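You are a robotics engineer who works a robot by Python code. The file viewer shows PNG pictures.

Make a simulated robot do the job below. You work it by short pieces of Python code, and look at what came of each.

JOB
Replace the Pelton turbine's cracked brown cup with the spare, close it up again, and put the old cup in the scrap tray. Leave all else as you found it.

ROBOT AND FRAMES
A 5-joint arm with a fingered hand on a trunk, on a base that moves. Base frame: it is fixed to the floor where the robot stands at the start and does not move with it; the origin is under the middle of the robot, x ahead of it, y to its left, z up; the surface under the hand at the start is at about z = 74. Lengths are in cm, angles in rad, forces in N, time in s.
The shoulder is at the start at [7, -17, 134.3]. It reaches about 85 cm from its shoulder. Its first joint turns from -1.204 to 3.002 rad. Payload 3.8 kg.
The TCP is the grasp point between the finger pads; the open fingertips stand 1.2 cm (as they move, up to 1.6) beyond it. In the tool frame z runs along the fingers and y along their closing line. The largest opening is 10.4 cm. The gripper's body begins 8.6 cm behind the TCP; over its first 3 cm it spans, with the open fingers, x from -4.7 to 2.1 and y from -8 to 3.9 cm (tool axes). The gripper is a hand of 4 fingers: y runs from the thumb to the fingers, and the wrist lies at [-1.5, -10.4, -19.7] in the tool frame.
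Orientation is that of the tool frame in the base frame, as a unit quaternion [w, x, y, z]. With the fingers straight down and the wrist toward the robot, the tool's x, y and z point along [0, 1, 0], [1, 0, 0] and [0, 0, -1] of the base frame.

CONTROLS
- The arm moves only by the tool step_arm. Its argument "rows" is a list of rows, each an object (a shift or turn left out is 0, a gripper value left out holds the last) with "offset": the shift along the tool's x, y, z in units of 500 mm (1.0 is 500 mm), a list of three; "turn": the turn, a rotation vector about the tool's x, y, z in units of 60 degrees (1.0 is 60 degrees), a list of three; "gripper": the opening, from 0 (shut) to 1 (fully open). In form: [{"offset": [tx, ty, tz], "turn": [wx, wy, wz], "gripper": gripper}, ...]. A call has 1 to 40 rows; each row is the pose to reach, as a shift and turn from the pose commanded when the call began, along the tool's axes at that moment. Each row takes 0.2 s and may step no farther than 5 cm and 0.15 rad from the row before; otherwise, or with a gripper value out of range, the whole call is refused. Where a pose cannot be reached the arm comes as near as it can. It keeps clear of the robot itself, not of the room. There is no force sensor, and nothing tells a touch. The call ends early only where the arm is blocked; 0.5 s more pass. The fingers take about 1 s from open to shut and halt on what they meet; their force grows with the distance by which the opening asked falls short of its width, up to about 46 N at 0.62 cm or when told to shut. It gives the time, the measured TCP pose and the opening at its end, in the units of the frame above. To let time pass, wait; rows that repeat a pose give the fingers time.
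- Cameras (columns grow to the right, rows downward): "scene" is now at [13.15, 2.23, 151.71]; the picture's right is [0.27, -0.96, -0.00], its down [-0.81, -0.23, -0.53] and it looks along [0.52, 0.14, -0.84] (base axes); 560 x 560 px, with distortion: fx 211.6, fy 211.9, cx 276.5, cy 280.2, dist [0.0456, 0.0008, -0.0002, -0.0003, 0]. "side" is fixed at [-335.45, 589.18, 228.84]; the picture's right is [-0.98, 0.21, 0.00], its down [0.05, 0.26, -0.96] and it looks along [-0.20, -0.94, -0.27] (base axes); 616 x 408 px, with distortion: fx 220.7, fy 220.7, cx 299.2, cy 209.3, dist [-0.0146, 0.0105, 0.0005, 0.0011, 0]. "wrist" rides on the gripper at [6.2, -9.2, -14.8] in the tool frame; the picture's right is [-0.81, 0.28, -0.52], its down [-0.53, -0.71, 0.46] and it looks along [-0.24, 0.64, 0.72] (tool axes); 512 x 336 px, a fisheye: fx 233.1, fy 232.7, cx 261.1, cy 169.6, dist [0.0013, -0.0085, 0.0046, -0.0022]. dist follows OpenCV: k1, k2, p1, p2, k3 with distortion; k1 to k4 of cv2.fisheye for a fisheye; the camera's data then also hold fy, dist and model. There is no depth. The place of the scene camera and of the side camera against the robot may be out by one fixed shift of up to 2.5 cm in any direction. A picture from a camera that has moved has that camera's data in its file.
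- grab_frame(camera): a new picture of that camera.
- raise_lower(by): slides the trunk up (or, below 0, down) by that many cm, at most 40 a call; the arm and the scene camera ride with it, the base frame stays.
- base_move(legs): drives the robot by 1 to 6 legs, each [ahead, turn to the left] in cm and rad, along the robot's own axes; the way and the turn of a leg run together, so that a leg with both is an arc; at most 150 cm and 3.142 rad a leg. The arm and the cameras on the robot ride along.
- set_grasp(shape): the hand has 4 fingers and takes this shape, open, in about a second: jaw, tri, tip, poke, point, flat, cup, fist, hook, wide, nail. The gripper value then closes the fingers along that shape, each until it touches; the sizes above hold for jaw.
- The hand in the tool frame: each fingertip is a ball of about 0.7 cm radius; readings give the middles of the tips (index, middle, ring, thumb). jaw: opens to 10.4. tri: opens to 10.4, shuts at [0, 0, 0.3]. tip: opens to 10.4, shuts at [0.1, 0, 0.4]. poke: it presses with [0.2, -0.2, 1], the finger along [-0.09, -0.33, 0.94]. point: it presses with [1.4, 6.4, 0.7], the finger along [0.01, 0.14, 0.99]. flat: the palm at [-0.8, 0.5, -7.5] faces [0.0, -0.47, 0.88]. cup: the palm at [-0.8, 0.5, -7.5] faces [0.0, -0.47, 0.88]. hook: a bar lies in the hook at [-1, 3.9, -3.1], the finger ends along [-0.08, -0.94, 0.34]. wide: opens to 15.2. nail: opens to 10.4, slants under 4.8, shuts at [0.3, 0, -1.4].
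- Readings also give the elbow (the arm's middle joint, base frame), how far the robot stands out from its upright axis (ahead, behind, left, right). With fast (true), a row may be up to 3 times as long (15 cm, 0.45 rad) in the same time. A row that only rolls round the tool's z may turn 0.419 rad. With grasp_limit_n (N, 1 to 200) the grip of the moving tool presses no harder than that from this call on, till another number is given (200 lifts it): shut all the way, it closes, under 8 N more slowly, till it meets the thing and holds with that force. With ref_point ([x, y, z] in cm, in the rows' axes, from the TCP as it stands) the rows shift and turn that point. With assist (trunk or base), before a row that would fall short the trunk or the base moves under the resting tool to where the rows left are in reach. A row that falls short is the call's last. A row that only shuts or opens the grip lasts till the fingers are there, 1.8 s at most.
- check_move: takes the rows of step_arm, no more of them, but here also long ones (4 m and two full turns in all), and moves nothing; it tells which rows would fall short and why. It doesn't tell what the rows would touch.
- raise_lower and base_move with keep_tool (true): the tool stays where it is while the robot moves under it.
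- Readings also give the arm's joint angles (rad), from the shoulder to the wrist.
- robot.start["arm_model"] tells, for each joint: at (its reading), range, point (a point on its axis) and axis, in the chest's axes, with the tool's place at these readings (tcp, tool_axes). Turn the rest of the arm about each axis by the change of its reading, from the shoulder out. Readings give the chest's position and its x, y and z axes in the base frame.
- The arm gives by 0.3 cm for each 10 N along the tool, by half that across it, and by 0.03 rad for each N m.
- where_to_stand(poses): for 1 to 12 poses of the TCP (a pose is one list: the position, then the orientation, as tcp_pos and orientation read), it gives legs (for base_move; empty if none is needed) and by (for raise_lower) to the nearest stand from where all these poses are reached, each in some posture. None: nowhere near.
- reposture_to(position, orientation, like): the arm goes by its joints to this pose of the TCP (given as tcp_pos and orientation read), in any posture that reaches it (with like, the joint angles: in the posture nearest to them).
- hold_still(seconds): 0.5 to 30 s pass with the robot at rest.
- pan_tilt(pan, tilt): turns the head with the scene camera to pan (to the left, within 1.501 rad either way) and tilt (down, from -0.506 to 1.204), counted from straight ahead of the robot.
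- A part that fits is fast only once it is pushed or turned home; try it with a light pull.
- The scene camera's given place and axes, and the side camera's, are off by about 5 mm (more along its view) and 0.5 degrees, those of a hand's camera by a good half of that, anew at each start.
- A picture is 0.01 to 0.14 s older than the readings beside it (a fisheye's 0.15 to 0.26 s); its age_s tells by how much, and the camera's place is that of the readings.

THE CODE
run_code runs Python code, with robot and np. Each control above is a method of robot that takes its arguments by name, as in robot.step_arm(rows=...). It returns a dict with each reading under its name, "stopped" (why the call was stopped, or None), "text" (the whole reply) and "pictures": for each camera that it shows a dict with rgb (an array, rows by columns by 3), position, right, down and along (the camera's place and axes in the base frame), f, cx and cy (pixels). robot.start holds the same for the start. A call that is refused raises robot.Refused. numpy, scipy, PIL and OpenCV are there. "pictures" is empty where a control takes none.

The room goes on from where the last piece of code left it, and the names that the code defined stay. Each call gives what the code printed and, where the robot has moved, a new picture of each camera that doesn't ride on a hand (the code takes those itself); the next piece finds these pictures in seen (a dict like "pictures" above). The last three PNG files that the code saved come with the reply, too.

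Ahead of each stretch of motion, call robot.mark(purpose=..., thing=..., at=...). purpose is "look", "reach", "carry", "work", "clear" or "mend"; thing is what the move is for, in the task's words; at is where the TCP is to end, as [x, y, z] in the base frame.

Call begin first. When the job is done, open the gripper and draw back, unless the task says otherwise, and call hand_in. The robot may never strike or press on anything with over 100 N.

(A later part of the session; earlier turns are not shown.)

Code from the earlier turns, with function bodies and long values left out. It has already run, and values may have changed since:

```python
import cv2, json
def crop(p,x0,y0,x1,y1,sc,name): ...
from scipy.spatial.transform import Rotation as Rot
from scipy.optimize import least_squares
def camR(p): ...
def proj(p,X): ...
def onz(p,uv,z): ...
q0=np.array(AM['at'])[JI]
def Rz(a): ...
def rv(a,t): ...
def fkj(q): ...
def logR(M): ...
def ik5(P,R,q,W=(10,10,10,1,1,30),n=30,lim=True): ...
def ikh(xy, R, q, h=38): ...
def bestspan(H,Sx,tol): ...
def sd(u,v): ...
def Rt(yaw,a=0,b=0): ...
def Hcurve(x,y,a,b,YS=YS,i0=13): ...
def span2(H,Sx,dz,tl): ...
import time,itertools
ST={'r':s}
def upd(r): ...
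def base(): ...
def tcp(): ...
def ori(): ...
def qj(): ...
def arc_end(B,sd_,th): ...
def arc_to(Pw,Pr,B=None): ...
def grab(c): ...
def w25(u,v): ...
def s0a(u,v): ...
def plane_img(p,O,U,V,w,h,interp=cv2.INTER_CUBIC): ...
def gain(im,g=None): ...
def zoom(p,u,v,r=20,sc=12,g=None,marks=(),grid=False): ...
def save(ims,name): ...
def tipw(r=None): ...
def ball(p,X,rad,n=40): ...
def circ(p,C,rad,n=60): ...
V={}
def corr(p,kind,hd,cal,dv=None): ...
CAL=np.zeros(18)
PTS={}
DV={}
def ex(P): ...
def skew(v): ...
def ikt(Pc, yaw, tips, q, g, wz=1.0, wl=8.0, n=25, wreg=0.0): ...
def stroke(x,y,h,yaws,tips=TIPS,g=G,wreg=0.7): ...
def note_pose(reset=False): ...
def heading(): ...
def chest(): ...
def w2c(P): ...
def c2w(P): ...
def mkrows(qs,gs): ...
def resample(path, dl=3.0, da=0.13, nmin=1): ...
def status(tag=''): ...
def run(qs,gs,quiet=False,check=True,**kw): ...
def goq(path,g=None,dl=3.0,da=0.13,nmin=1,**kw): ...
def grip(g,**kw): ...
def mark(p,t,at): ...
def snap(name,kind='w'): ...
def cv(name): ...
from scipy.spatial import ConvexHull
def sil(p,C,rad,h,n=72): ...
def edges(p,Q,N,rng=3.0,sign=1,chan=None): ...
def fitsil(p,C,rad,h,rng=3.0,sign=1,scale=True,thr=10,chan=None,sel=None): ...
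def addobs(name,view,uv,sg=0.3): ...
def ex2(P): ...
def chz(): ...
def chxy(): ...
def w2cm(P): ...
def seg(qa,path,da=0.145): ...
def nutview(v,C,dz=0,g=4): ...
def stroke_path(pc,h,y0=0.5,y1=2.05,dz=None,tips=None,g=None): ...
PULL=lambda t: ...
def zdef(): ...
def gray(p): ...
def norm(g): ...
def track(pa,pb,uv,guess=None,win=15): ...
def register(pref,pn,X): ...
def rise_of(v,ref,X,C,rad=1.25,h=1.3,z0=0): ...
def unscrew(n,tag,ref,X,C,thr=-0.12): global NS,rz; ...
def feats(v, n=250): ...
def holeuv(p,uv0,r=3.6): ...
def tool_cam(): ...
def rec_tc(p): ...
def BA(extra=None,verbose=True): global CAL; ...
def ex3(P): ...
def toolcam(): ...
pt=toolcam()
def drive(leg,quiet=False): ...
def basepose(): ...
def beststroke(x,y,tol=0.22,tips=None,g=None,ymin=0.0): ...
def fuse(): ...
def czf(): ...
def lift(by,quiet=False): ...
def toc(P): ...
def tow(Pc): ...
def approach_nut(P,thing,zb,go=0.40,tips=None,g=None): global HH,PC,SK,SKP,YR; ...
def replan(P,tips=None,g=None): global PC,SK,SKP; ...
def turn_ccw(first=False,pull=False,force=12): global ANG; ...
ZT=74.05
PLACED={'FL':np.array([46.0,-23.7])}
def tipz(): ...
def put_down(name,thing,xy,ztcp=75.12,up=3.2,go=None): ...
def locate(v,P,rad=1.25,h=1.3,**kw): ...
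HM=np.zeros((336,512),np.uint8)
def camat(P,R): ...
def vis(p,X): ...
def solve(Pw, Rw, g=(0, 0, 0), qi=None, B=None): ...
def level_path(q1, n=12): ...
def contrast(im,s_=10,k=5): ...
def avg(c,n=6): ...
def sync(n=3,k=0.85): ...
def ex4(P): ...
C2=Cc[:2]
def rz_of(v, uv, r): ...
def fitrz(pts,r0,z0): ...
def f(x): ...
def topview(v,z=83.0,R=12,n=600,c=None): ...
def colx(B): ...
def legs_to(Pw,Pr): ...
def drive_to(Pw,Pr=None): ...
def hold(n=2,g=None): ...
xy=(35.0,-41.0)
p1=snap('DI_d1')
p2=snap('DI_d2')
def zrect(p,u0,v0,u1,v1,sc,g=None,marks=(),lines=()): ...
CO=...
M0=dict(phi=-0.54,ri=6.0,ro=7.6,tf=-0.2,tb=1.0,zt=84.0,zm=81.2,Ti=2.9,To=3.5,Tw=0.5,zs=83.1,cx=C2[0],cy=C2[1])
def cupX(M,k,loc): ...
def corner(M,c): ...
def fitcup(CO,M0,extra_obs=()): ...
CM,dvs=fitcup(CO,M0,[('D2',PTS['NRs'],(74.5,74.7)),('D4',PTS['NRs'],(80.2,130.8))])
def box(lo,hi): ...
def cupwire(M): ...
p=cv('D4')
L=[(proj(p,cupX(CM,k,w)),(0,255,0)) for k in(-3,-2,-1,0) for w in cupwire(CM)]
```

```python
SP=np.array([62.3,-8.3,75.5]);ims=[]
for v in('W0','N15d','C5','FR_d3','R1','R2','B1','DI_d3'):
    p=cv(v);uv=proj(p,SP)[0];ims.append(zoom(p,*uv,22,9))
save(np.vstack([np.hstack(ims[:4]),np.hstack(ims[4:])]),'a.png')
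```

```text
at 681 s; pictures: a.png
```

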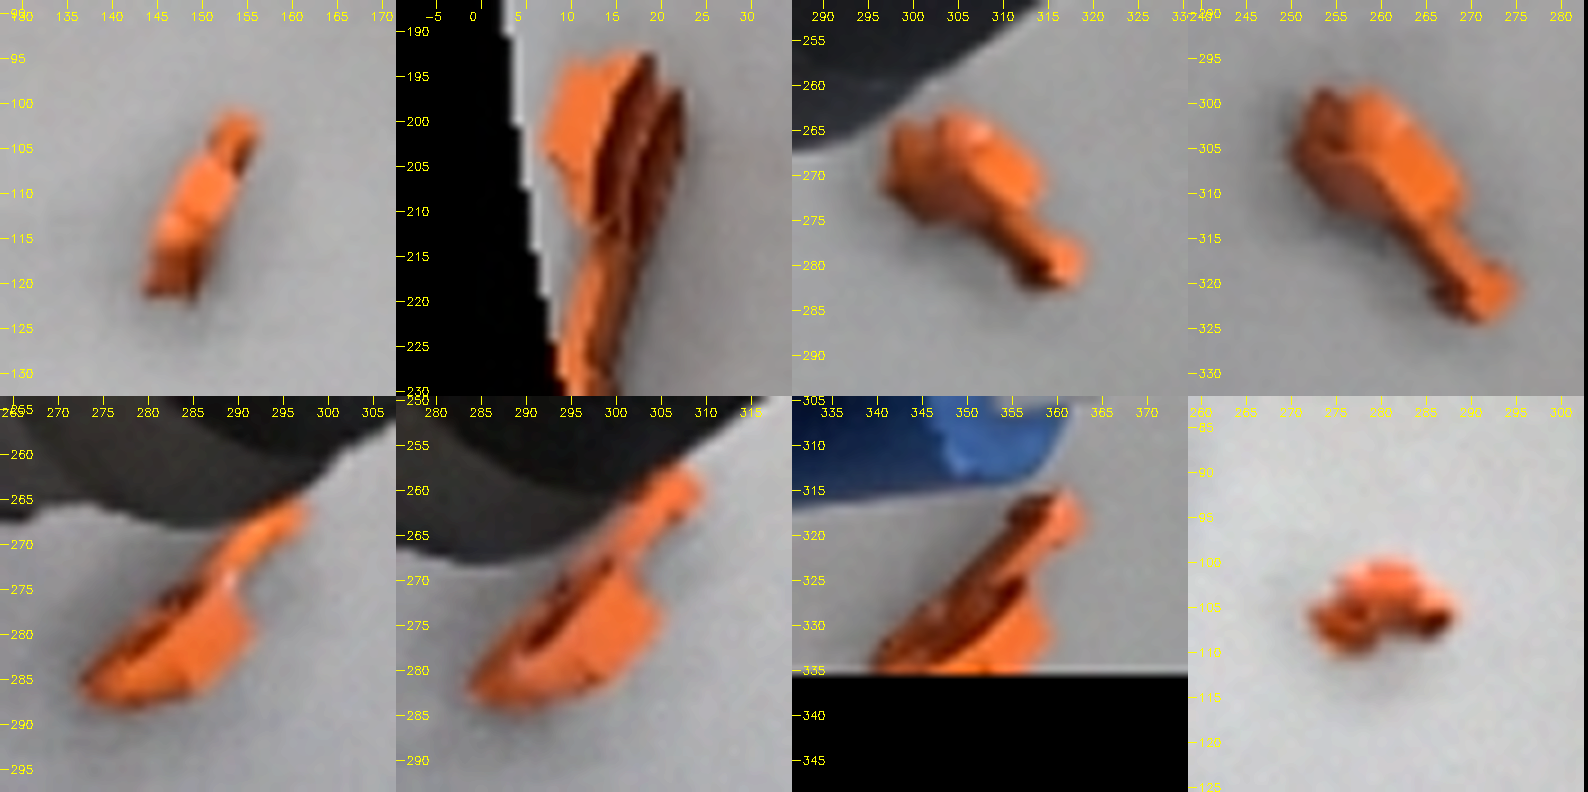

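```python
# cup frame: x radial outward from the block's middle, y towards the back, z up from the bottom
def bx(lo,hi): return np.array(list(itertools.product(*zip(lo,hi))),float)
def bowl(zc,a=1.5,b=0.85,c=0.75):
    t,u=np.meshgrid(np.linspace(0,2*np.pi,20,endpoint=False),np.linspace(0,np.pi/2,6))
    return np.c_[a*np.cos(t.ravel())*np.cos(u.ravel()),-.22+b*np.sin(u.ravel()),zc+c*np.sin(t.ravel())*np.cos(u.ravel())]
RB=6.98;HS=1.35
PIECES=[bx((-.78,.2,0),(.78,.9,3)),bx((-.78,-.1,2.8),(.78,.9,3)),bowl(.75),bowl(2.25),bx((3.46-RB,-.22,0),(-1.3,.22,HS)),bx((2.76-RB,-.5,0),(3.46-RB,.5,HS))]
def render(p,P,R,win,ss=4,pieces=None):
    u0,v0,u1,v1=win;m=np.zeros(((v1-v0)*ss,(u1-u0)*ss),np.uint8)
    for pc_ in (pieces or PIECES):
        uv=proj(p,P+pc_@R.T);uv=((uv-[u0,v0]+.5)*ss-.5)*16
        cv2.fillConvexPoly(m,cv2.convexHull(uv.astype(np.int32)),255,cv2.LINE_AA,4)
    return cv2.resize(m,(u1-u0,v1-v0),interpolation=cv2.INTER_AREA).astype(np.float32)/255
def orange(im):
    f=im.astype(np.float32)+4;r=(f[...,0]-f[...,2])/(f[...,0]+f[...,2]);return np.clip((r-0.08)/0.36,0,1)
def outline(p,P,R):
    L=[]
    for pc_ in PIECES:
        uv=proj(p,P+pc_@R.T);h=ConvexHull(uv).vertices;L.append((uv[np.r_[h,h[0]]],(0,255,0)))
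    return L
from scipy.optimize import minimize
def fit_table_cup(views,x0,zt=ZT,r=24):
    D=[]
    for v in views:
        p=cv(v);uv=proj(p,[x0[0],x0[1],zt+1])[0].astype(int);win=(max(uv[0]-r-8,0),max(uv[1]-r-8,0),min(uv[0]+r+8,511),min(uv[1]+r+8,335))
        D.append((p,win,cv2.GaussianBlur(orange(p['rgb'])[win[1]:win[3],win[0]:win[2]],(0,0),.8)))
    def f(x): return np.concatenate([(cv2.GaussianBlur(render(p,np.array([x[0],x[1],zt]),Rz(x[2]),win),(0,0),1.0)-m).ravel() for p,win,m in D])
    return least_squares(f,x0,diff_step=None,x_scale=[1,1,.3],jac=lambda x:np.stack([(f(x+d)-f(x-d))/(2*np.abs(d).sum()) for d in np.diag([.04,.04,.015])],1)).x
for vs in(['W0'],['C5'],['FR_d3'],['R2'],['R1'],['W0','C5','FR_d3','R2','R1']): xs=fit_table_cup(vs,[61.3,-8.5,3.42]);print(vs,xs)
ims=[]
for v in('W0','C5','FR_d3','R2'):
    p=cv(v);uv=proj(p,SP)[0].astype(int);ims.append(zrect(p,uv[0]-22,uv[1]-22,uv[0]+22,uv[1]+22,9,lines=outline(p,np.array([xs[0],xs[1],ZT]),Rz(xs[2]))))
save(ims,'a.png');SPARE=xs
for r_ in (10.3,10.6):
    pass
def fitring(vs,r0,z0,sign,rng=5):
    pts={}
    for v in vs:
        p=cv(v);t=np.linspace(0,2*np.pi,120,endpoint=False);Xr=np.c_[C2[0]+r0*np.cos(t),C2[1]+r0*np.sin(t),0*t+z0];Q=proj(p,Xr);Q2=proj(p,Xr+np.c_[.1*np.cos(t),.1*np.sin(t),0*t]);N=(Q2-Q);N/=np.linalg.norm(N,axis=1)[:,None]
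        off,st=edges(p,Q,N,rng,sign);E=Q+off[:,None]*N;m=(st>15)&(E[:,0]>5)&(E[:,1]<330)&(E[:,1]>5)&(E[:,0]<505);E=E[m];pts[v]=E[HM[E[:,1].astype(int),E[:,0].astype(int)]==0]
    r=least_squares(lambda x:np.concatenate([np.linalg.norm(onz(cv(v),uv,x[1])[:,:2]-C2,axis=1)-x[0] for v,uv in pts.items()]),[r0,z0],loss='cauchy',f_scale=.05);return r.x
print('inner rim',fitring(['D2','D4','O1','B1','B2','R2'],10.6,89.4,1),'outer',fitring(['D2','D4','O1','B1','B2','R2'],11.2,89.4,-1))
```

```text
['W0'] [61.294 -8.332  3.389]
['C5'] [61.185 -8.318  3.399]
['FR_d3'] [61.357 -8.103  3.383]
['R2'] [61.244 -8.343  3.364]
['R1'] [61.07  -8.451  3.337]
['W0', 'C5', 'FR_d3', 'R2', 'R1'] [61.217 -8.329  3.373]
inner rim [10.776 89.082] outer [11.384 89.126]
at 681 s; pictures: a.png
```

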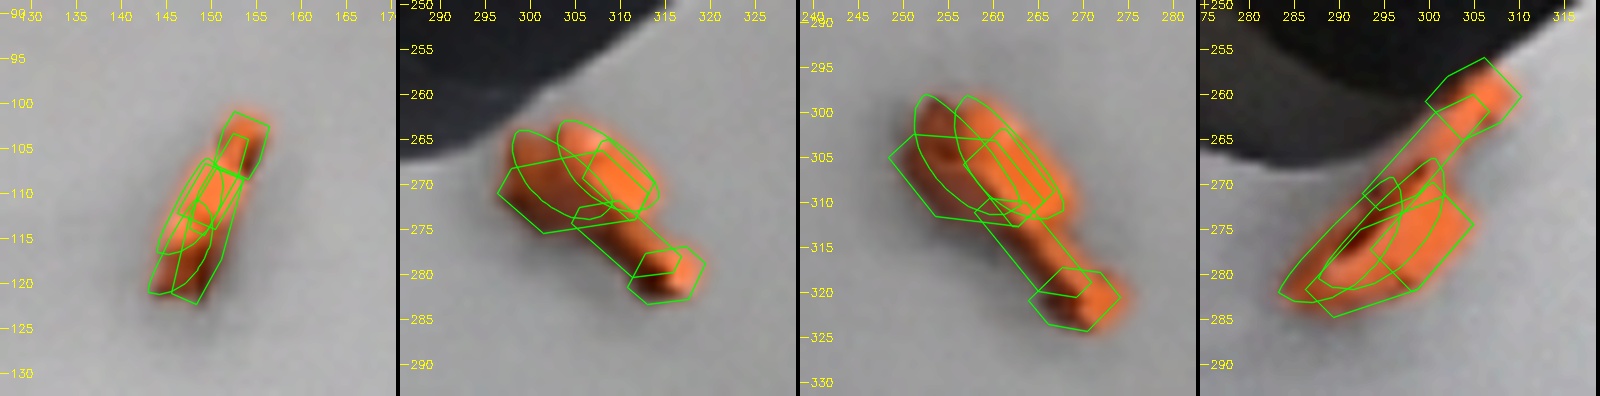

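```python
t0=time.time()
def sweep(x,y,b,ys):
    out={};i0=int(np.argmin(np.abs(ys-0.3)))
    qq,h,ok,_=ikh((x,y),Rt(ys[i0],0,b),[-0.9,1.9,2.1,-0.3,1.7])
    for rng in (range(i0,len(ys)),range(i0,-1,-1)):
        q=qq
        for i in rng:
            q,h,ok,_=ikh((x,y),Rt(ys[i],0,b),q)
            if ok and 22<h<56: out[round(ys[i],1)]=(q.copy(),h)
    return out
ys=np.arange(-1.3,2.9,0.1)
for b in(-0.5,-0.25,0,0.25,0.5):
    for r_ in(44,52,60):
        lo=(9,);hi=(-9,)
        for be in np.arange(-1.15,-0.35,0.15):
            o=sweep(r_*np.cos(be),r_*np.sin(be),b,ys)
            if o:
                lo=min(lo,(round(min(o)-be,2),round(be,2),min(o)));hi=max(hi,(round(max(o)-be,2),round(be,2),max(o)))
        print(b,r_,'min',[float(v) for v in lo],'max',[float(v) for v in hi])
print(time.time()-t0)
```

```text
-0.5 44 min [1.5, -0.7, 0.8] max [3.35, -0.55, 2.8]
-0.5 52 min [0.35, -0.85, -0.5] max [3.3, -0.7, 2.6]
-0.5 60 min [0.85, -0.85, 0.0] max [3.4, -0.7, 2.7]
-0.25 44 min [0.85, -0.85, 0.0] max [3.05, -0.55, 2.5]
-0.25 52 min [0.5, -1.0, -0.5] max [3.0, -0.7, 2.3]
-0.25 60 min [0.6, -1.0, -0.4] max [3.1, -0.7, 2.4]
0 44 min [0.45, -0.85, -0.4] max [2.7, -0.7, 2.0]
0 52 min [-0.3, -1.0, -1.3] max [2.7, -0.7, 2.0]
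0 60 min [0.15, -1.15, -1.0] max [2.8, -0.7, 2.1]
0.25 44 min [0.3, -0.7, -0.4] max [2.5, -0.7, 1.8]
0.25 52 min [-0.05, -0.85, -0.9] max [2.6, -0.7, 1.9]
0.25 60 min [-0.1, -1.0, -1.1] max [2.35, -0.85, 1.5]
0.5 44 min [-0.0, -0.7, -0.7] max [2.4, -0.7, 1.7]
0.5 52 min [-0.2, -0.7, -0.9] max [2.4, -0.7, 1.7]
0.5 60 min [-0.35, -0.85, -1.2] max [2.25, -0.85, 1.4]
41.9072539806366
at 681 s; pictures: none, as the robot has not moved
```

```python
PHI=CM['phi'];BL=-0.17
GP=cupX(CM,0,[RB,0.34,83.87])[0];RA=Rt(PHI+np.pi/2,0,BL);GT=np.array([0.1,0,0.4]);print(GP)
mark('reach','cracked brown cup',GP-RA@GT)
for Pr in[(38,-31),(40,-33),(42,-33)]:
    leg,E=arc_to(GP,Pr,fuse());q,cz=solve(GP,RA,GT,qi=q0,B=E);print(Pr,leg,E,q,cz)
r=upd(robot.set_grasp(shape='tip'));ST['g']=1.0;print(r['fingertips'])
leg,E=arc_to(GP,(40,-33),fuse());print([round(colx(arc_end(fuse(),leg[0]*t,leg[1]*t)),1) for t in np.linspace(0,1,6)])
drive(leg)
q,cz=solve(GP,RA,GT,qi=q0);print(q,cz,'tcp z after arm move',ST['cz']+fkj(q)[0][2],min(ST['cz']+fkj(x)[0][2] for x in resample([ST['q'],q])))
```

```text
[48.596  6.172 83.87 ]
(38, -31) [-12.203   1.316] [ 0.808 -4.841  0.911] [-0.945  2.076  2.385 -0.889  1.884] 119.52090557139712
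(40, -33) [-15.248   1.324] [-1.905 -5.601  0.919] [-0.949  2.087  2.283 -0.793  1.901] 120.30825623534625
(42, -33) [-16.87    1.297] [-3.461 -5.79   0.892] [-0.944  2.162  2.234 -0.728  1.954] 119.77741503562993
[[0.08, 5.82, 0.1], [-0.89, -0.4, -4.16], [-2.54, -0.69, -5.55], [0.01, -5.95, 0.18]]
[np.float64(15.3), np.float64(10.1), np.float64(6.9), np.float64(6.3), np.float64(5.7), np.float64(5.2)]
drive t 685.8 tcp [42.05  6.2  94.07] w 9.64 dq [-0.002 -0.     0.007 -0.007 -0.004] drot [0.002 0.001 0.003] chest [ -1.955  -5.695 131.016] [-1.78, -5.62, 131.15]
[-0.952  2.056  2.284 -0.802  1.881] 120.63107277030959 tcp z after arm move 94.67303073577538 92.84908411096501
at 686 s; pictures: scene, side
```

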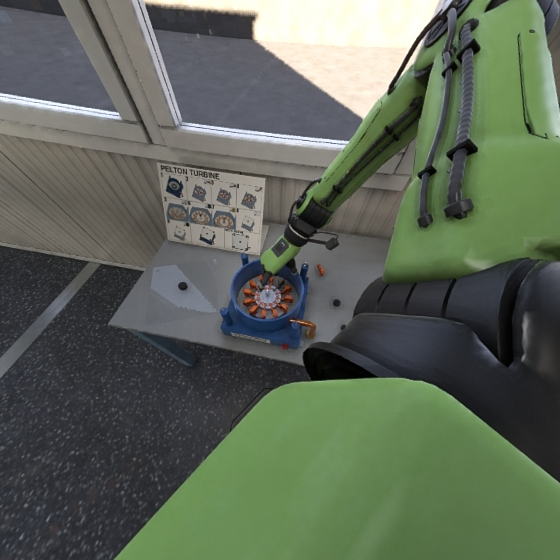

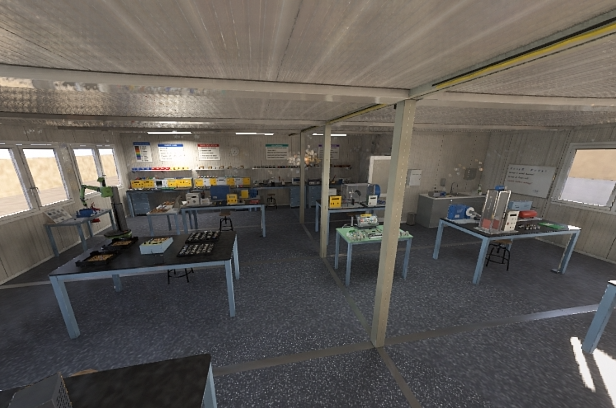

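```python
def asnap(name,n=4,kind='w'):
    ps=[grab('wrist' if kind=='w' else 'scene') for _ in range(n)];q_=dict(ps[0]);q_['rgb']=np.mean([p_['rgb'] for p_ in ps],0).round().astype(np.uint8);V[name]=(q_,kind,heading());return q_
asnap('U0')
goq(q,g=0.21);print(ST['r']['fingertips'])
asnap('U1');asnap('U1s',kind='s')
crop(V['U0'][0],0,0,512,336,2,'a.png');crop(V['U1'][0],0,0,512,336,2,'b.png')
p=cv('U1');uv=proj(p,[*C2,83])[0].astype(int)
save(zrect(p,uv[0]-65,uv[1]-65,uv[0]+85,uv[1]+65,8,lines=[(proj(p,cupX(CM,k,w)),(0,255,0)) for k in(-3,0,3,6) for w in cupwire(CM)]),'c.png')
```

```text
t 690.9 tcp [48.48  6.32 94.78] w 1.94 dq [ 0.001 -0.005  0.011 -0.013 -0.008] drot [-0.001 -0.002  0.001] chest [ -1.927  -5.514 131.13 ] [-1.77, -5.58, 131.14]
[[-0.04, 1.76, 0.39], [-0.98, -0.46, -4.65], [-2.48, -0.65, -5.5], [-0.07, -1.86, 0.28]]
at 691 s; pictures: scene, side, a.png, b.png, c.png
```

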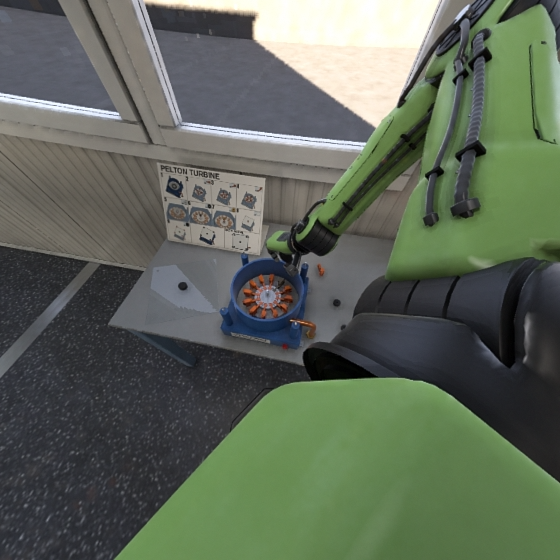

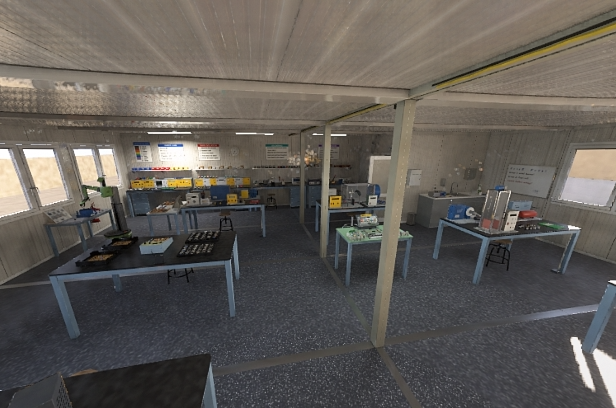

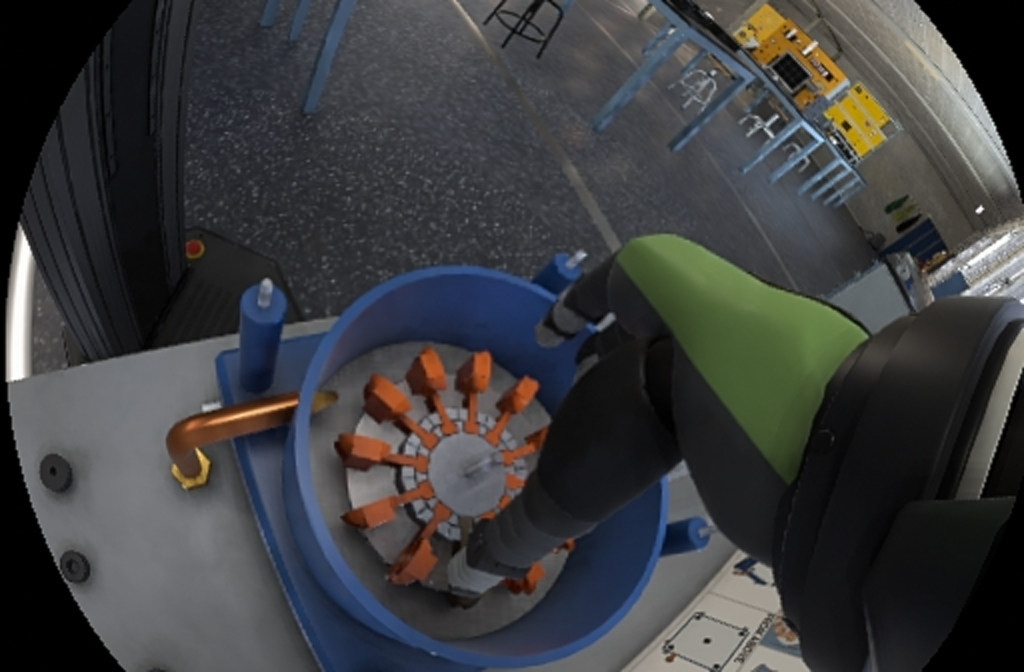

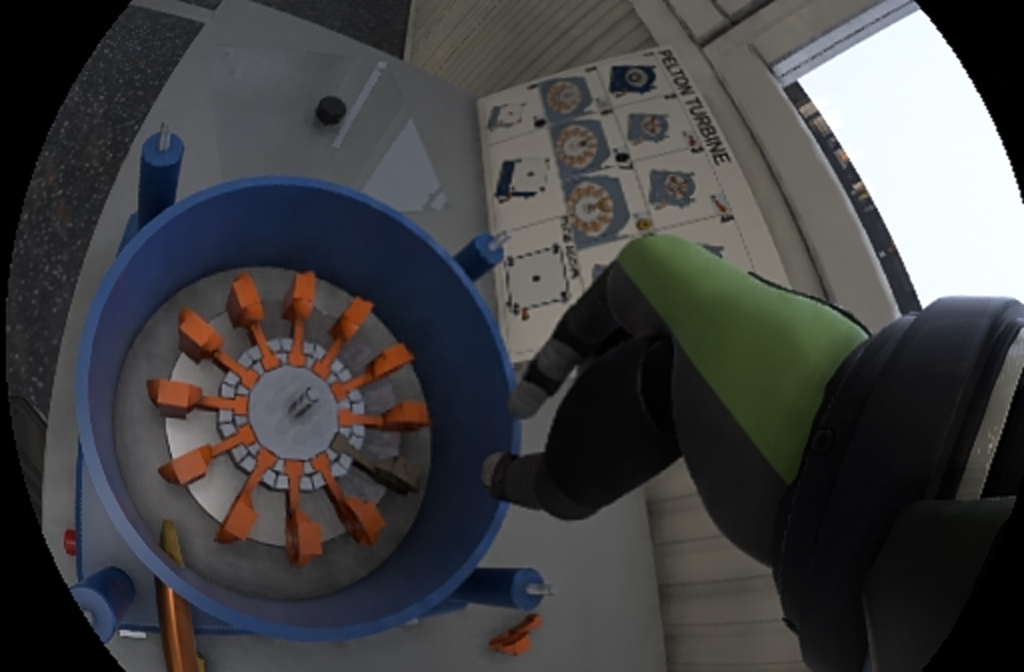

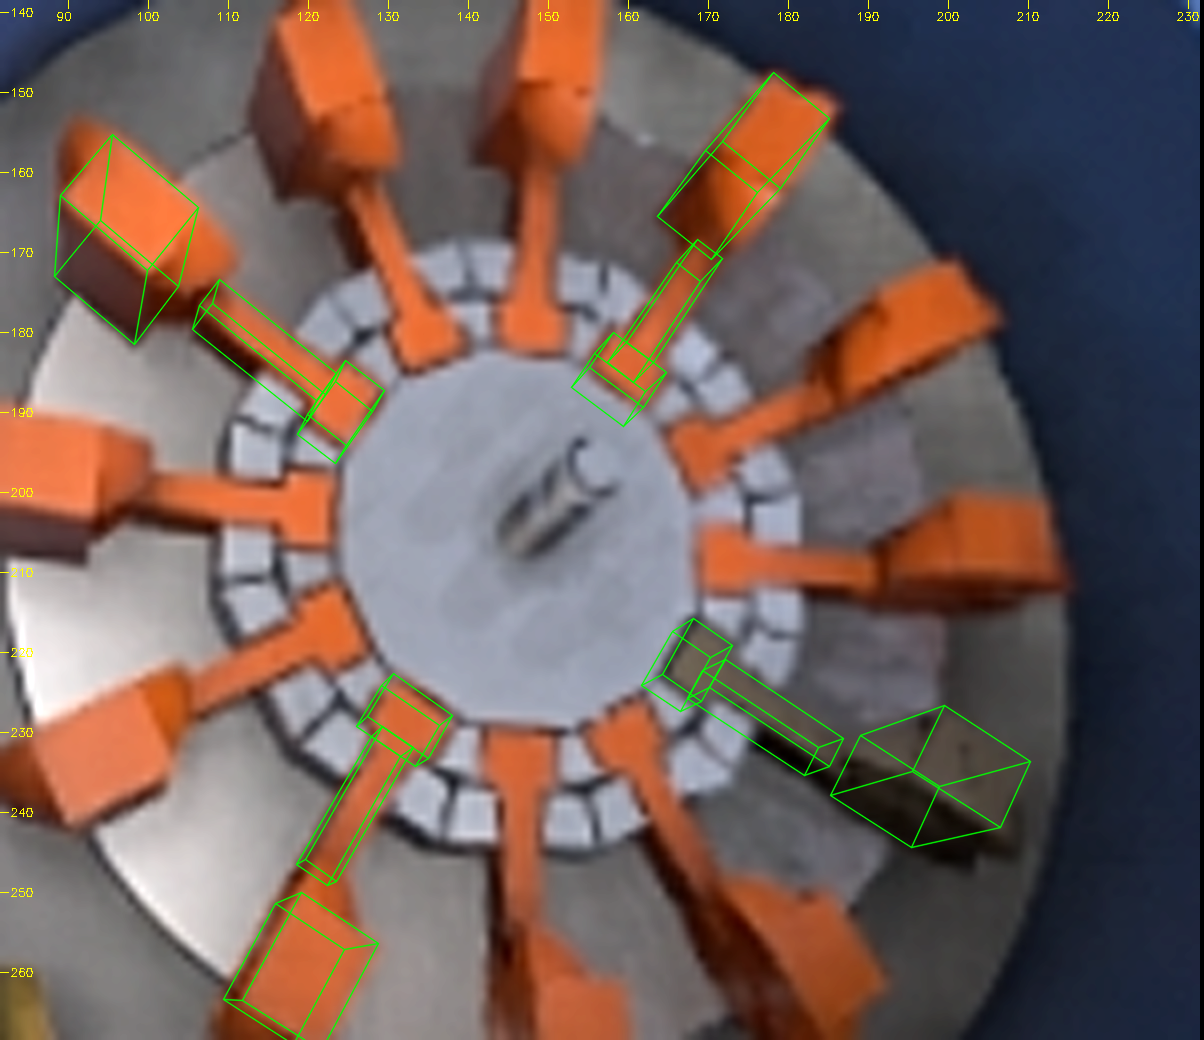

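```python
sync(1,0.8)
ZM=CM['zm'];AX2=np.array([CM['cx'],CM['cy']])
def cup_pose(k): return np.r_[AX2+RB*np.array([np.cos(PHI+k*np.pi/6),np.sin(PHI+k*np.pi/6)]),ZM],Rz(PHI+k*np.pi/6)
def in_slot(P): return Rz(-PHI)@(np.array(P)-[AX2[0],AX2[1],0])
def moved(p,x):
    R=Rot.from_rotvec(x[:3]).as_matrix()@camR(p);q_=dict(p);q_.update(position=p['position']+x[3:],right=R[:,0],down=R[:,1],along=R[:,2]);return q_
def runner_edges(p,ks):
    # outline points of the stems, roots and blocks' tops, with outward normals
    out=[]
    for k in ks:
        P,R=cup_pose(k);zs=CM['zs']-ZM
        segs=[((2.76,-.4,zs),(2.76,.4,zs),(-1,0,0)),((2.85,-.5,zs),(3.35,-.5,zs),(0,-1,0)),((2.85,.5,zs),(3.35,.5,zs),(0,1,0)),((3.65,-.22,zs),(4.3,-.22,zs),(0,-1,0)),((3.65,.22,zs),(4.3,.22,zs),(0,1,0))]
        for a,b,n in segs:
            for t in(0,.5,1):
                X_=np.array(a)*(1-t)+np.array(b)*t-[RB,0,0];out.append((P+R@X_,R@np.array(n,float),k))
    return out
def reg_runner(v,ks=range(1,12),verbose=True,hm=None):
    p0=corr(*V[v],CAL);E=runner_edges(p0,ks);X_=np.array([e[0] for e in E]);Nn=np.array([e[1] for e in E]);x=np.zeros(6);hm=HM if hm is None else hm
    for it in range(3):
        p=moved(p0,x);Q=proj(p,X_);N=proj(p,X_+.05*Nn)-Q;N/=np.linalg.norm(N,axis=1)[:,None]
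        off,st=edges(p,Q,N,2.5 if it==0 else 1.25,chan=[-.3,.4,1.0])
        m=(st>14)&(hm[np.clip(Q[:,1].astype(int),0,335),np.clip(Q[:,0].astype(int),0,511)]==0);T=Q+off[:,None]*N
        f=lambda x:np.r_[((proj(moved(p0,x),X_[m])-T[m])*N[m]).sum(1)/.5,x[:3]/.0025,x[3:]/.12]
        r=least_squares(f,x,loss='soft_l1');x=r.x
    if verbose: print(v,'reg',x,m.sum(),'rms px',round(np.std(r.fun[:-6])*.5,2))
    DV[v]=x;return moved(p0,x)
def hand_from_cam(p):
    R=camR(p)@camR(pt).T;return p['position']-R@pt['position'],R
p=reg_runner('U1');Ph,Rh=hand_from_cam(p);PINCH=np.array([-0.03,-0.05,0.36])
print('pinch by camera',in_slot(Ph+Rh@PINCH),'by readings',in_slot(tcp()+ori()@PINCH),'by joints',in_slot(tow(fkj(ST['q'])[0]+fkj(ST['q'])[1]@PINCH)),'rot',logR(RA.T@Rh))
```

```text
sync 1 [ 0.001 -0.004  0.009 -0.01  -0.007]
U1 reg [ 0.     0.    -0.001 -0.098 -0.073  0.394] 165 rms px 0.42
pinch by camera [ 6.85   0.062 94.852] by readings [ 6.896  0.356 94.43 ] by joints [ 6.95   0.203 94.372] rot [-0.002 -0.003 -0.   ]
at 691 s; pictures: none, as the robot has not moved
```

```python
lift(-8.3);asnap('U2')
def joint_runner(views,ks=range(1,12),verbose=True):
    global AX2,PHI
    g=dict(zs=CM['zs'],Ti=2.76,Tw=.5,sw=.22,cx=AX2[0],cy=AX2[1],phi=PHI);g.update(globals().get('GG',{}));keys=list(g)
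    def pts(g,ks):
        X_=[];Nn=[]
        for k in ks:
            R=Rz(g['phi']+k*np.pi/6);zs=g['zs'];Ti,Tw,sw=g['Ti'],g['Tw'],g['sw']
            for a,b,n in[((Ti,-.35,zs),(Ti,.35,zs),(-1,0,0)),((2.9,-Tw,zs),(3.3,-Tw,zs),(0,-1,0)),((2.9,Tw,zs),(3.3,Tw,zs),(0,1,0)),((3.7,-sw,zs),(4.25,-sw,zs),(0,-1,0)),((3.7,sw,zs),(4.25,sw,zs),(0,1,0))]:
                for t in(0,.5,1): X_.append(R@(np.array(a)*(1-t)+np.array(b)*t)+[g['cx'],g['cy'],0]);Nn.append(R@np.array(n,float))
        return np.array(X_),np.array(Nn)
    x=np.r_[list(g.values()),np.zeros(6*len(views))];P0=[corr(*V[v],CAL) for v in views]
    for it in range(3):
        g=dict(zip(keys,x));X_,Nn=pts(g,ks);D=[]
        for i,p0 in enumerate(P0):
            p=moved(p0,x[7+6*i:13+6*i]);Q=proj(p,X_);N=proj(p,X_+.05*Nn)-Q;N/=np.linalg.norm(N,axis=1)[:,None]
            off,st=edges(p,Q,N,2.5 if it==0 else 1.25,chan=[-.3,.4,1.0]);hm=HMS.get(views[i],HM)
            m=(st>14)&(hm[np.clip(Q[:,1].astype(int),0,335),np.clip(Q[:,0].astype(int),0,511)]==0);D.append((m,(Q+off[:,None]*N)[m],N[m]))
        def f(x):
            g=dict(zip(keys,x));X_,_=pts(g,ks);r=[[(g['cx']-C2[0])/.05,(g['cy']-C2[1])/.05,(g['zs']-83.0)/.2]]
            for i,(p0,(m,T,N)) in enumerate(zip(P0,D)):
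                d=x[7+6*i:13+6*i];r+=[((proj(moved(p0,d),X_[m])-T)*N).sum(1)/.6,d[:3]/.0025,d[3:]/.1]
            return np.concatenate(r)
        r=least_squares(f,x,loss='soft_l1');x=r.x
    g=dict(zip(keys,x));sd_=np.sqrt(np.diag(np.linalg.pinv(r.jac.T@r.jac)))
    for i,v in enumerate(views): DV[v]=x[7+6*i:13+6*i];print(v,DV[v],D[i][0].sum())
    print({k:(round(float(g[k]),3),round(float(s_),3)) for k,s_ in zip(keys,sd_)});return g
HMS={};h=HM.copy();cv2.fillPoly(h,[np.int32([(222,265),(250,230),(280,270),(250,300),(222,300)])],1);HMS['U0']=h
h=HM.copy();cv2.circle(h,(250,222),55,1,-1);HMS['D4']=h
GG=joint_runner(['U0','U1','U2','D4']);CM['zs']=GG['zs'];PHI=CM['phi']=GG['phi'];AX2=np.array([GG['cx'],GG['cy']]);CM['cx'],CM['cy']=AX2
def report(v):
    Ph,Rh=hand_from_cam(cv(v));print('pinch by camera',in_slot(Ph+Rh@PINCH),'by readings',in_slot(tcp()+ori()@PINCH),'by joints',in_slot(tow(fkj(ST['q'])[0]+fkj(ST['q'])[1]@PINCH)),'rot',logR(RA.T@Rh))
report('U2');p=cv('U2')
save(zrect(p,120,130,300,290,7,g=2.2,lines=[(proj(p,cupX(CM,k,w)),(0,255,0)) for k in(-1,0,1) for w in cupwire(CM)]),'a.png')
```

```text
lift t 692.4 tcp [48.25  6.28 86.57] w 1.95 dq [ 0.     0.004  0.004 -0.005  0.003] drot [-0.     0.     0.003] chest [ -1.968  -5.458 122.872] [-1.73, -5.69, 122.65]
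U0 [ 0.    -0.     0.     0.014  0.016  0.015] 90
U1 [ 0.    -0.001  0.     0.003  0.005  0.039] 165
U2 [-0.001  0.    -0.001  0.018  0.051 -0.092] 163
D4 [ 0.001  0.001  0.001 -0.08   0.031  0.044] 32
{'zs': (82.892, 0.13), 'Ti': (2.681, 0.017), 'Tw': (0.61, 0.006), 'sw': (0.366, 0.005), 'cx': (42.486, 0.041), 'cy': (9.504, 0.05), 'phi': (-0.542, 0.002)}
pinch by camera [ 6.826  0.196 86.174] by readings [ 6.693  0.163 86.22 ] by joints [ 6.925  0.161 86.042] rot [-0.    -0.003 -0.001]
at 692 s; pictures: scene, side, a.png
```

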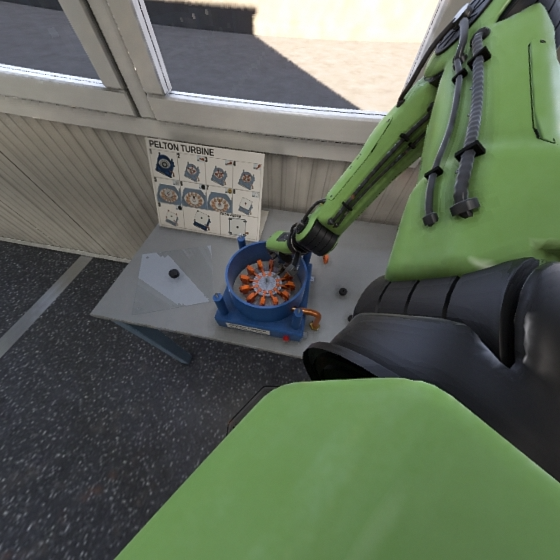

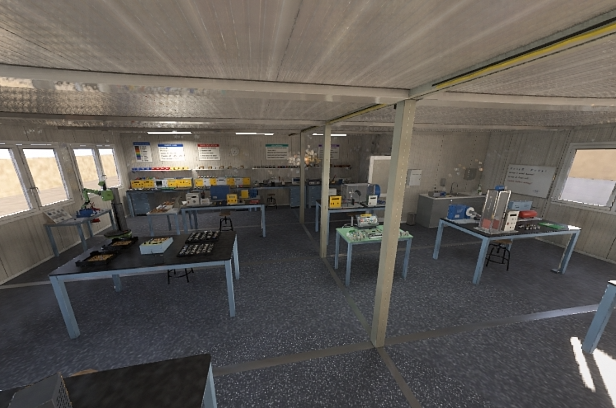

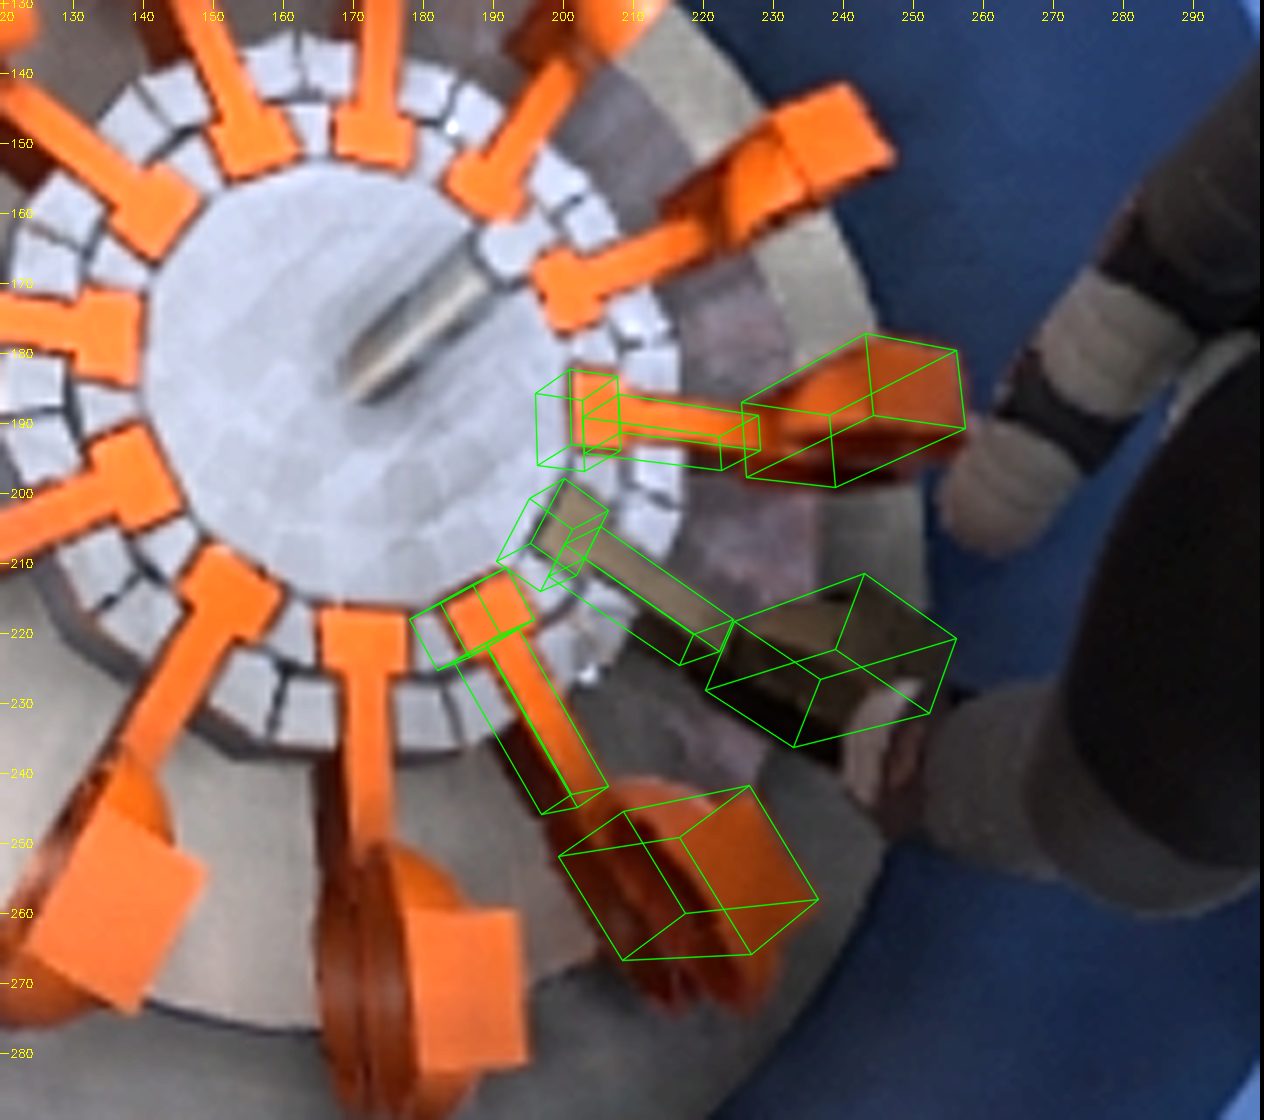

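```python
def nudge(dP,dw=(0,0,0),about=(0,0,0),g=None,quiet=False):
    # small shift (world, horizontal) and turn about a tool point; returns the height change that came with it
    p,R,_=fkj(ST['q']);Hd=Rz(-heading());R1=Rot.from_rotvec(Hd@np.array(dw,float)).as_matrix()@R;a=np.array(about,float)
    p1=p+R@a-R1@a+Hd@np.array([dP[0],dP[1],0.]);q1,h,ok,_=ikh(p1[:2],R1,ST['q'])
    if not ok: raise Exception('nudge')
    dz=-h-p1[2];print('nudge dz',round(dz,2));return q1,dz
q1,dz=nudge(Rz(PHI)@[0.03,0.18,0]);goq(q1)
lift(83.87-86.13-dz);asnap('U3');asnap('U3s',kind='s')
GG2=joint_runner(['U1','U2','U3']);report('U3');p=cv('U3');print(ST['r']['fingertips'])
save(zrect(p,170,150,300,270,9,g=2.6,lines=[(proj(p,cupX(CM,k,w)),(0,255,0)) for k in(0,) for w in cupwire(CM)]),'a.png')
```

```text
nudge dz 0.03
 t 693.1 tcp [48.61  6.39 86.49] w 1.95 dq [-0.001  0.004  0.001 -0.001  0.003] drot [-0.     0.     0.003] chest [ -1.727  -5.486 122.76 ] [-1.7, -5.71, 122.65]
lift t 694.0 tcp [48.55  6.27 84.33] w 1.96 dq [-0.003  0.011 -0.001  0.001  0.011] drot [-0.002  0.003  0.002] chest [ -1.787  -5.604 120.6  ] [-1.74, -5.66, 120.55]
U1 [ 0.001 -0.001  0.     0.017  0.016  0.049] 165
U2 [-0.     0.    -0.     0.04   0.064 -0.044] 164
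U3 [ 0.    -0.001  0.001 -0.035  0.095 -0.014] 162
{'zs': (83.043, 0.115), 'Ti': (2.667, 0.017), 'Tw': (0.606, 0.006), 'sw': (0.361, 0.005), 'cx': (42.474, 0.043), 'cy': (9.484, 0.061), 'phi': (-0.542, 0.002)}
pinch by camera [ 6.889  0.439 84.059] by readings [ 6.954  0.308 83.98 ] by joints [ 6.969  0.318 83.842] rot [ 0.001 -0.003 -0.001]
[[-0.04, 1.76, 0.39], [-0.98, -0.46, -4.65], [-2.48, -0.65, -5.5], [-0.07, -1.86, 0.28]]
at 694 s; pictures: scene, side, a.png
```

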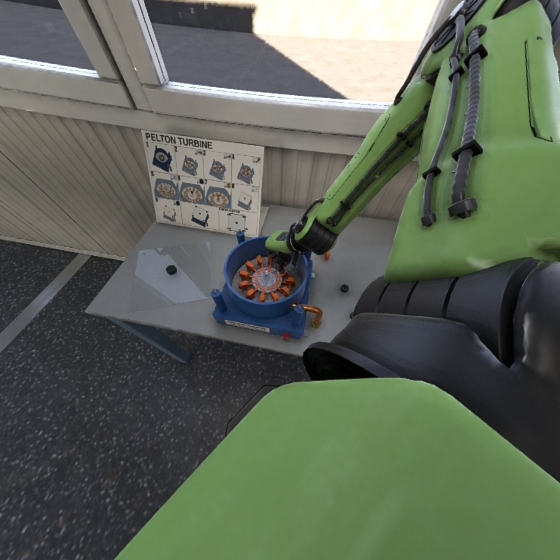

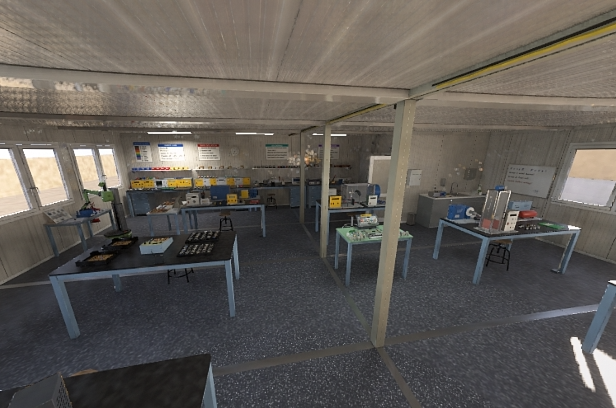

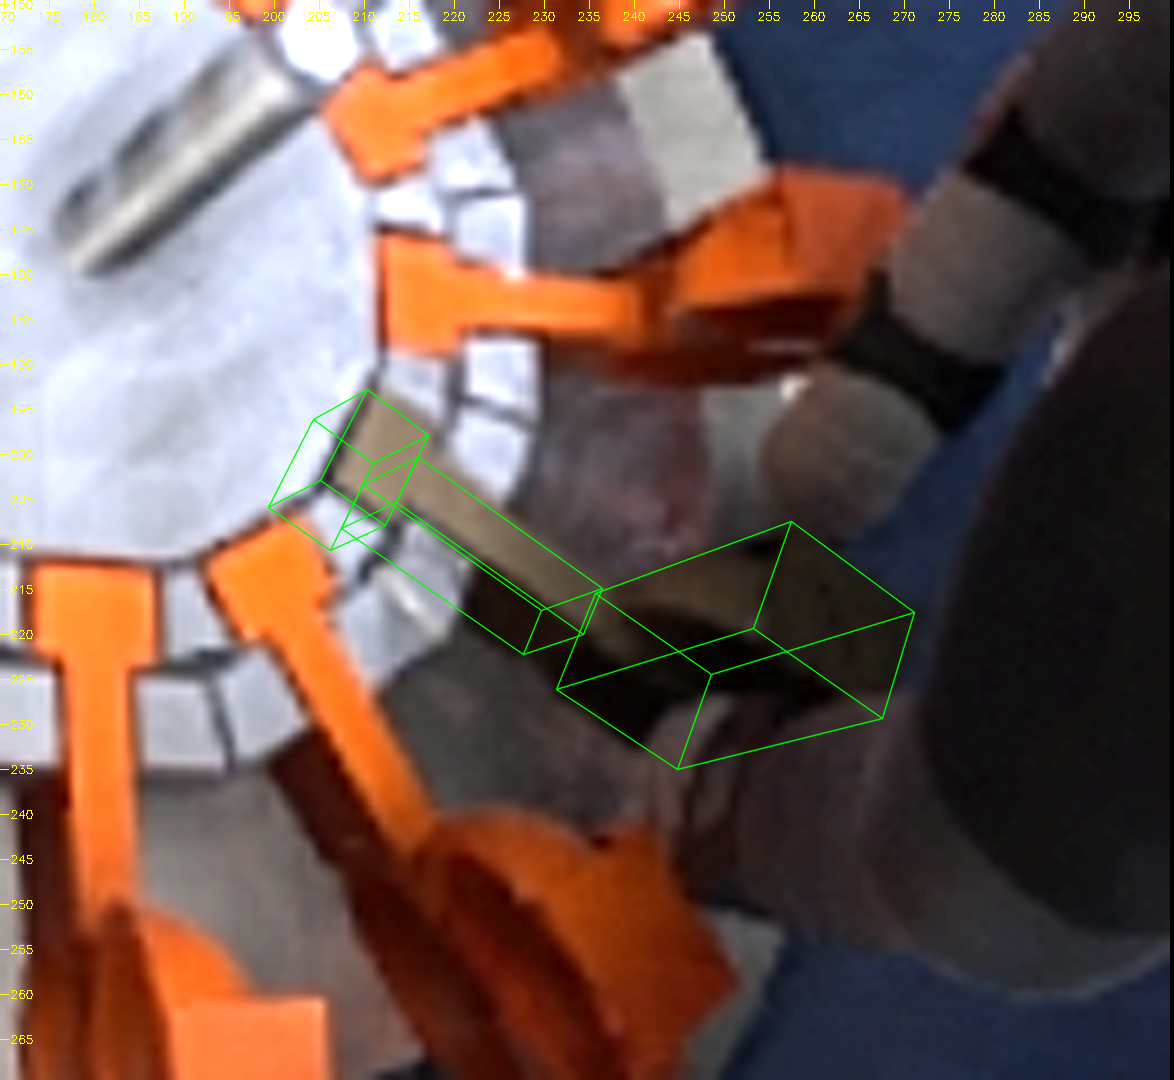

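```python
mark('work','cracked brown cup',tcp()+[0,0,1])
run([ST['q']]*3,[0]*3,check=False,grasp_limit_n=14);print(ST['r']['fingertips']);asnap('U4');QU=ST['q'].copy();BU=fuse();CZU=ST['cz'];TU=tcp()
lift(0.9);print(ST['r']['fingertips'],tcp()[2]-tipz());asnap('U5')
save([zrect(V[v][0],190,170,285,255,8,g=2.8) for v in('U4','U5')],'a.png')
```

```text
t 695.7 tcp [48.56  6.26 84.29] w 0.81 dq [-0.004  0.012 -0.001  0.003  0.011] drot [-0.002  0.003  0.002] chest [ -1.777  -5.613 120.56 ] [-1.71, -5.65, 120.55]
[[0.11, 0.95, 0.48], [-0.83, -0.3, -5.45], [-2.53, -0.77, -6.33], [-0.01, -1.17, 0.22]]
lift t 696.5 tcp [48.51  6.5  85.05] w 0.81 dq [-0.001  0.004  0.003 -0.004  0.003] drot [-0.     0.     0.003] chest [ -1.827  -5.373 121.32 ] [-1.76, -5.59, 121.29]
[[0.11, 0.95, 0.48], [-0.79, -0.2, -5.8], [-2.46, -0.46, -6.53], [-0.01, -1.17, 0.22]] -0.012962332724484327
at 696 s; pictures: scene, side, a.png
```

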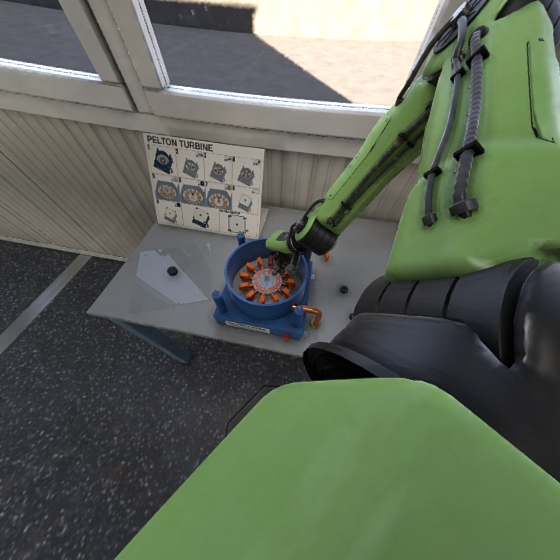

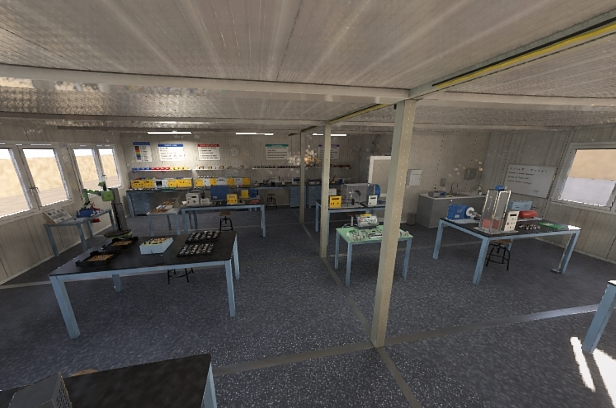

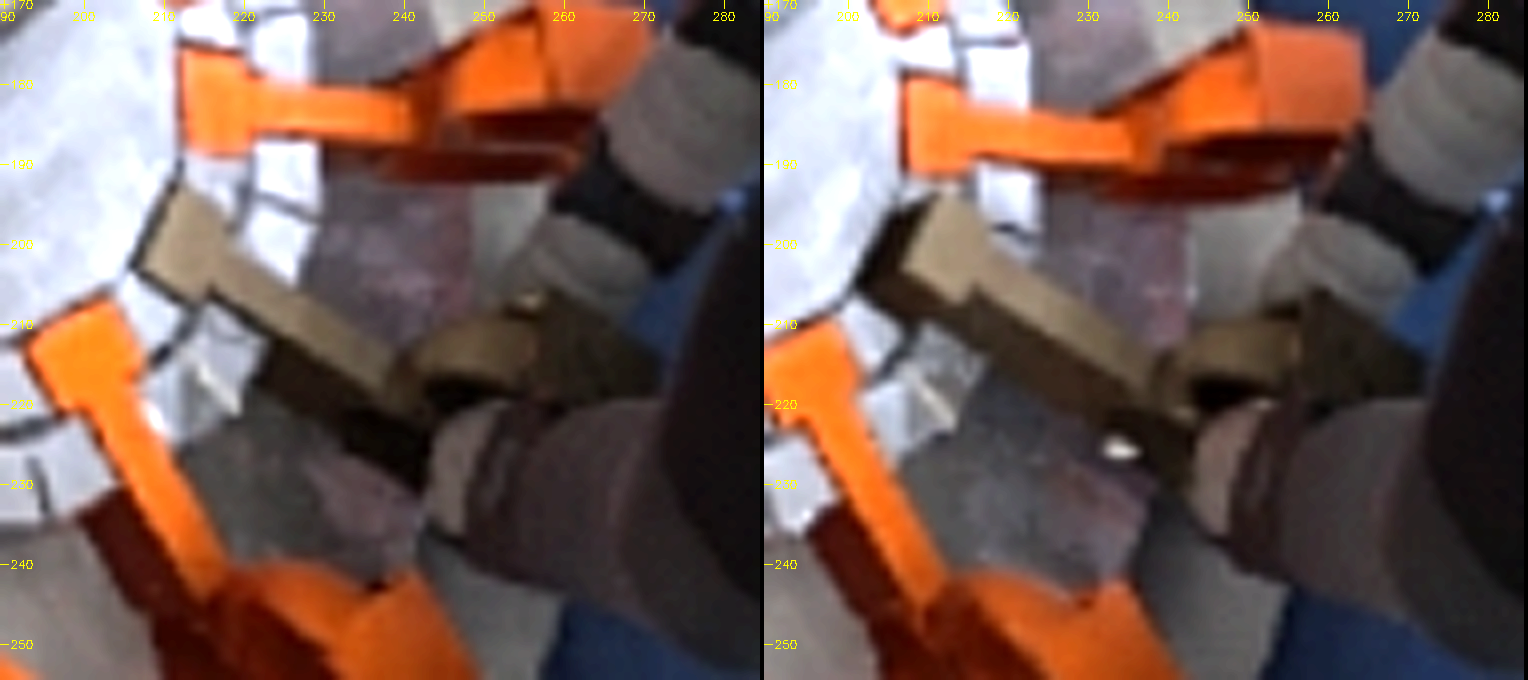

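```python
mark('carry','cracked brown cup',tcp()+[0,0,10])
lift(1.0);asnap('U6');lift(9.0);asnap('U7');asnap('U7s',kind='s')
save([zrect(V['U6'][0],180,170,285,260,8,g=2.6),zrect(V['U7'][0],140,185,285,260,7,g=2.6)],'a.png')
ims=[]
for v in('S0','D6s','DI_d3s'):
    ims.append(gain(plane_img(cv(v),np.array([70,-28,76.5]),np.array([0,-28.,0]),np.array([-30.,0,0]),420,450)))
save(ims,'b.png')
```

```text
lift t 697.4 tcp [48.62  6.33 86.11] w 0.81 dq [-0.001  0.004  0.001 -0.001  0.004] drot [-0.002  0.001  0.002] chest [ -1.718  -5.542 122.38 ] [-1.8, -5.61, 122.26]
lift t 698.7 tcp [48.49  6.45 95.07] w 0.81 dq [ 0.001 -0.     0.001  0.001 -0.001] drot [-0.002  0.001  0.002] chest [ -1.848  -5.422 131.34 ] [-1.79, -5.61, 131.39]
at 699 s; pictures: scene, side, a.png, b.png
```

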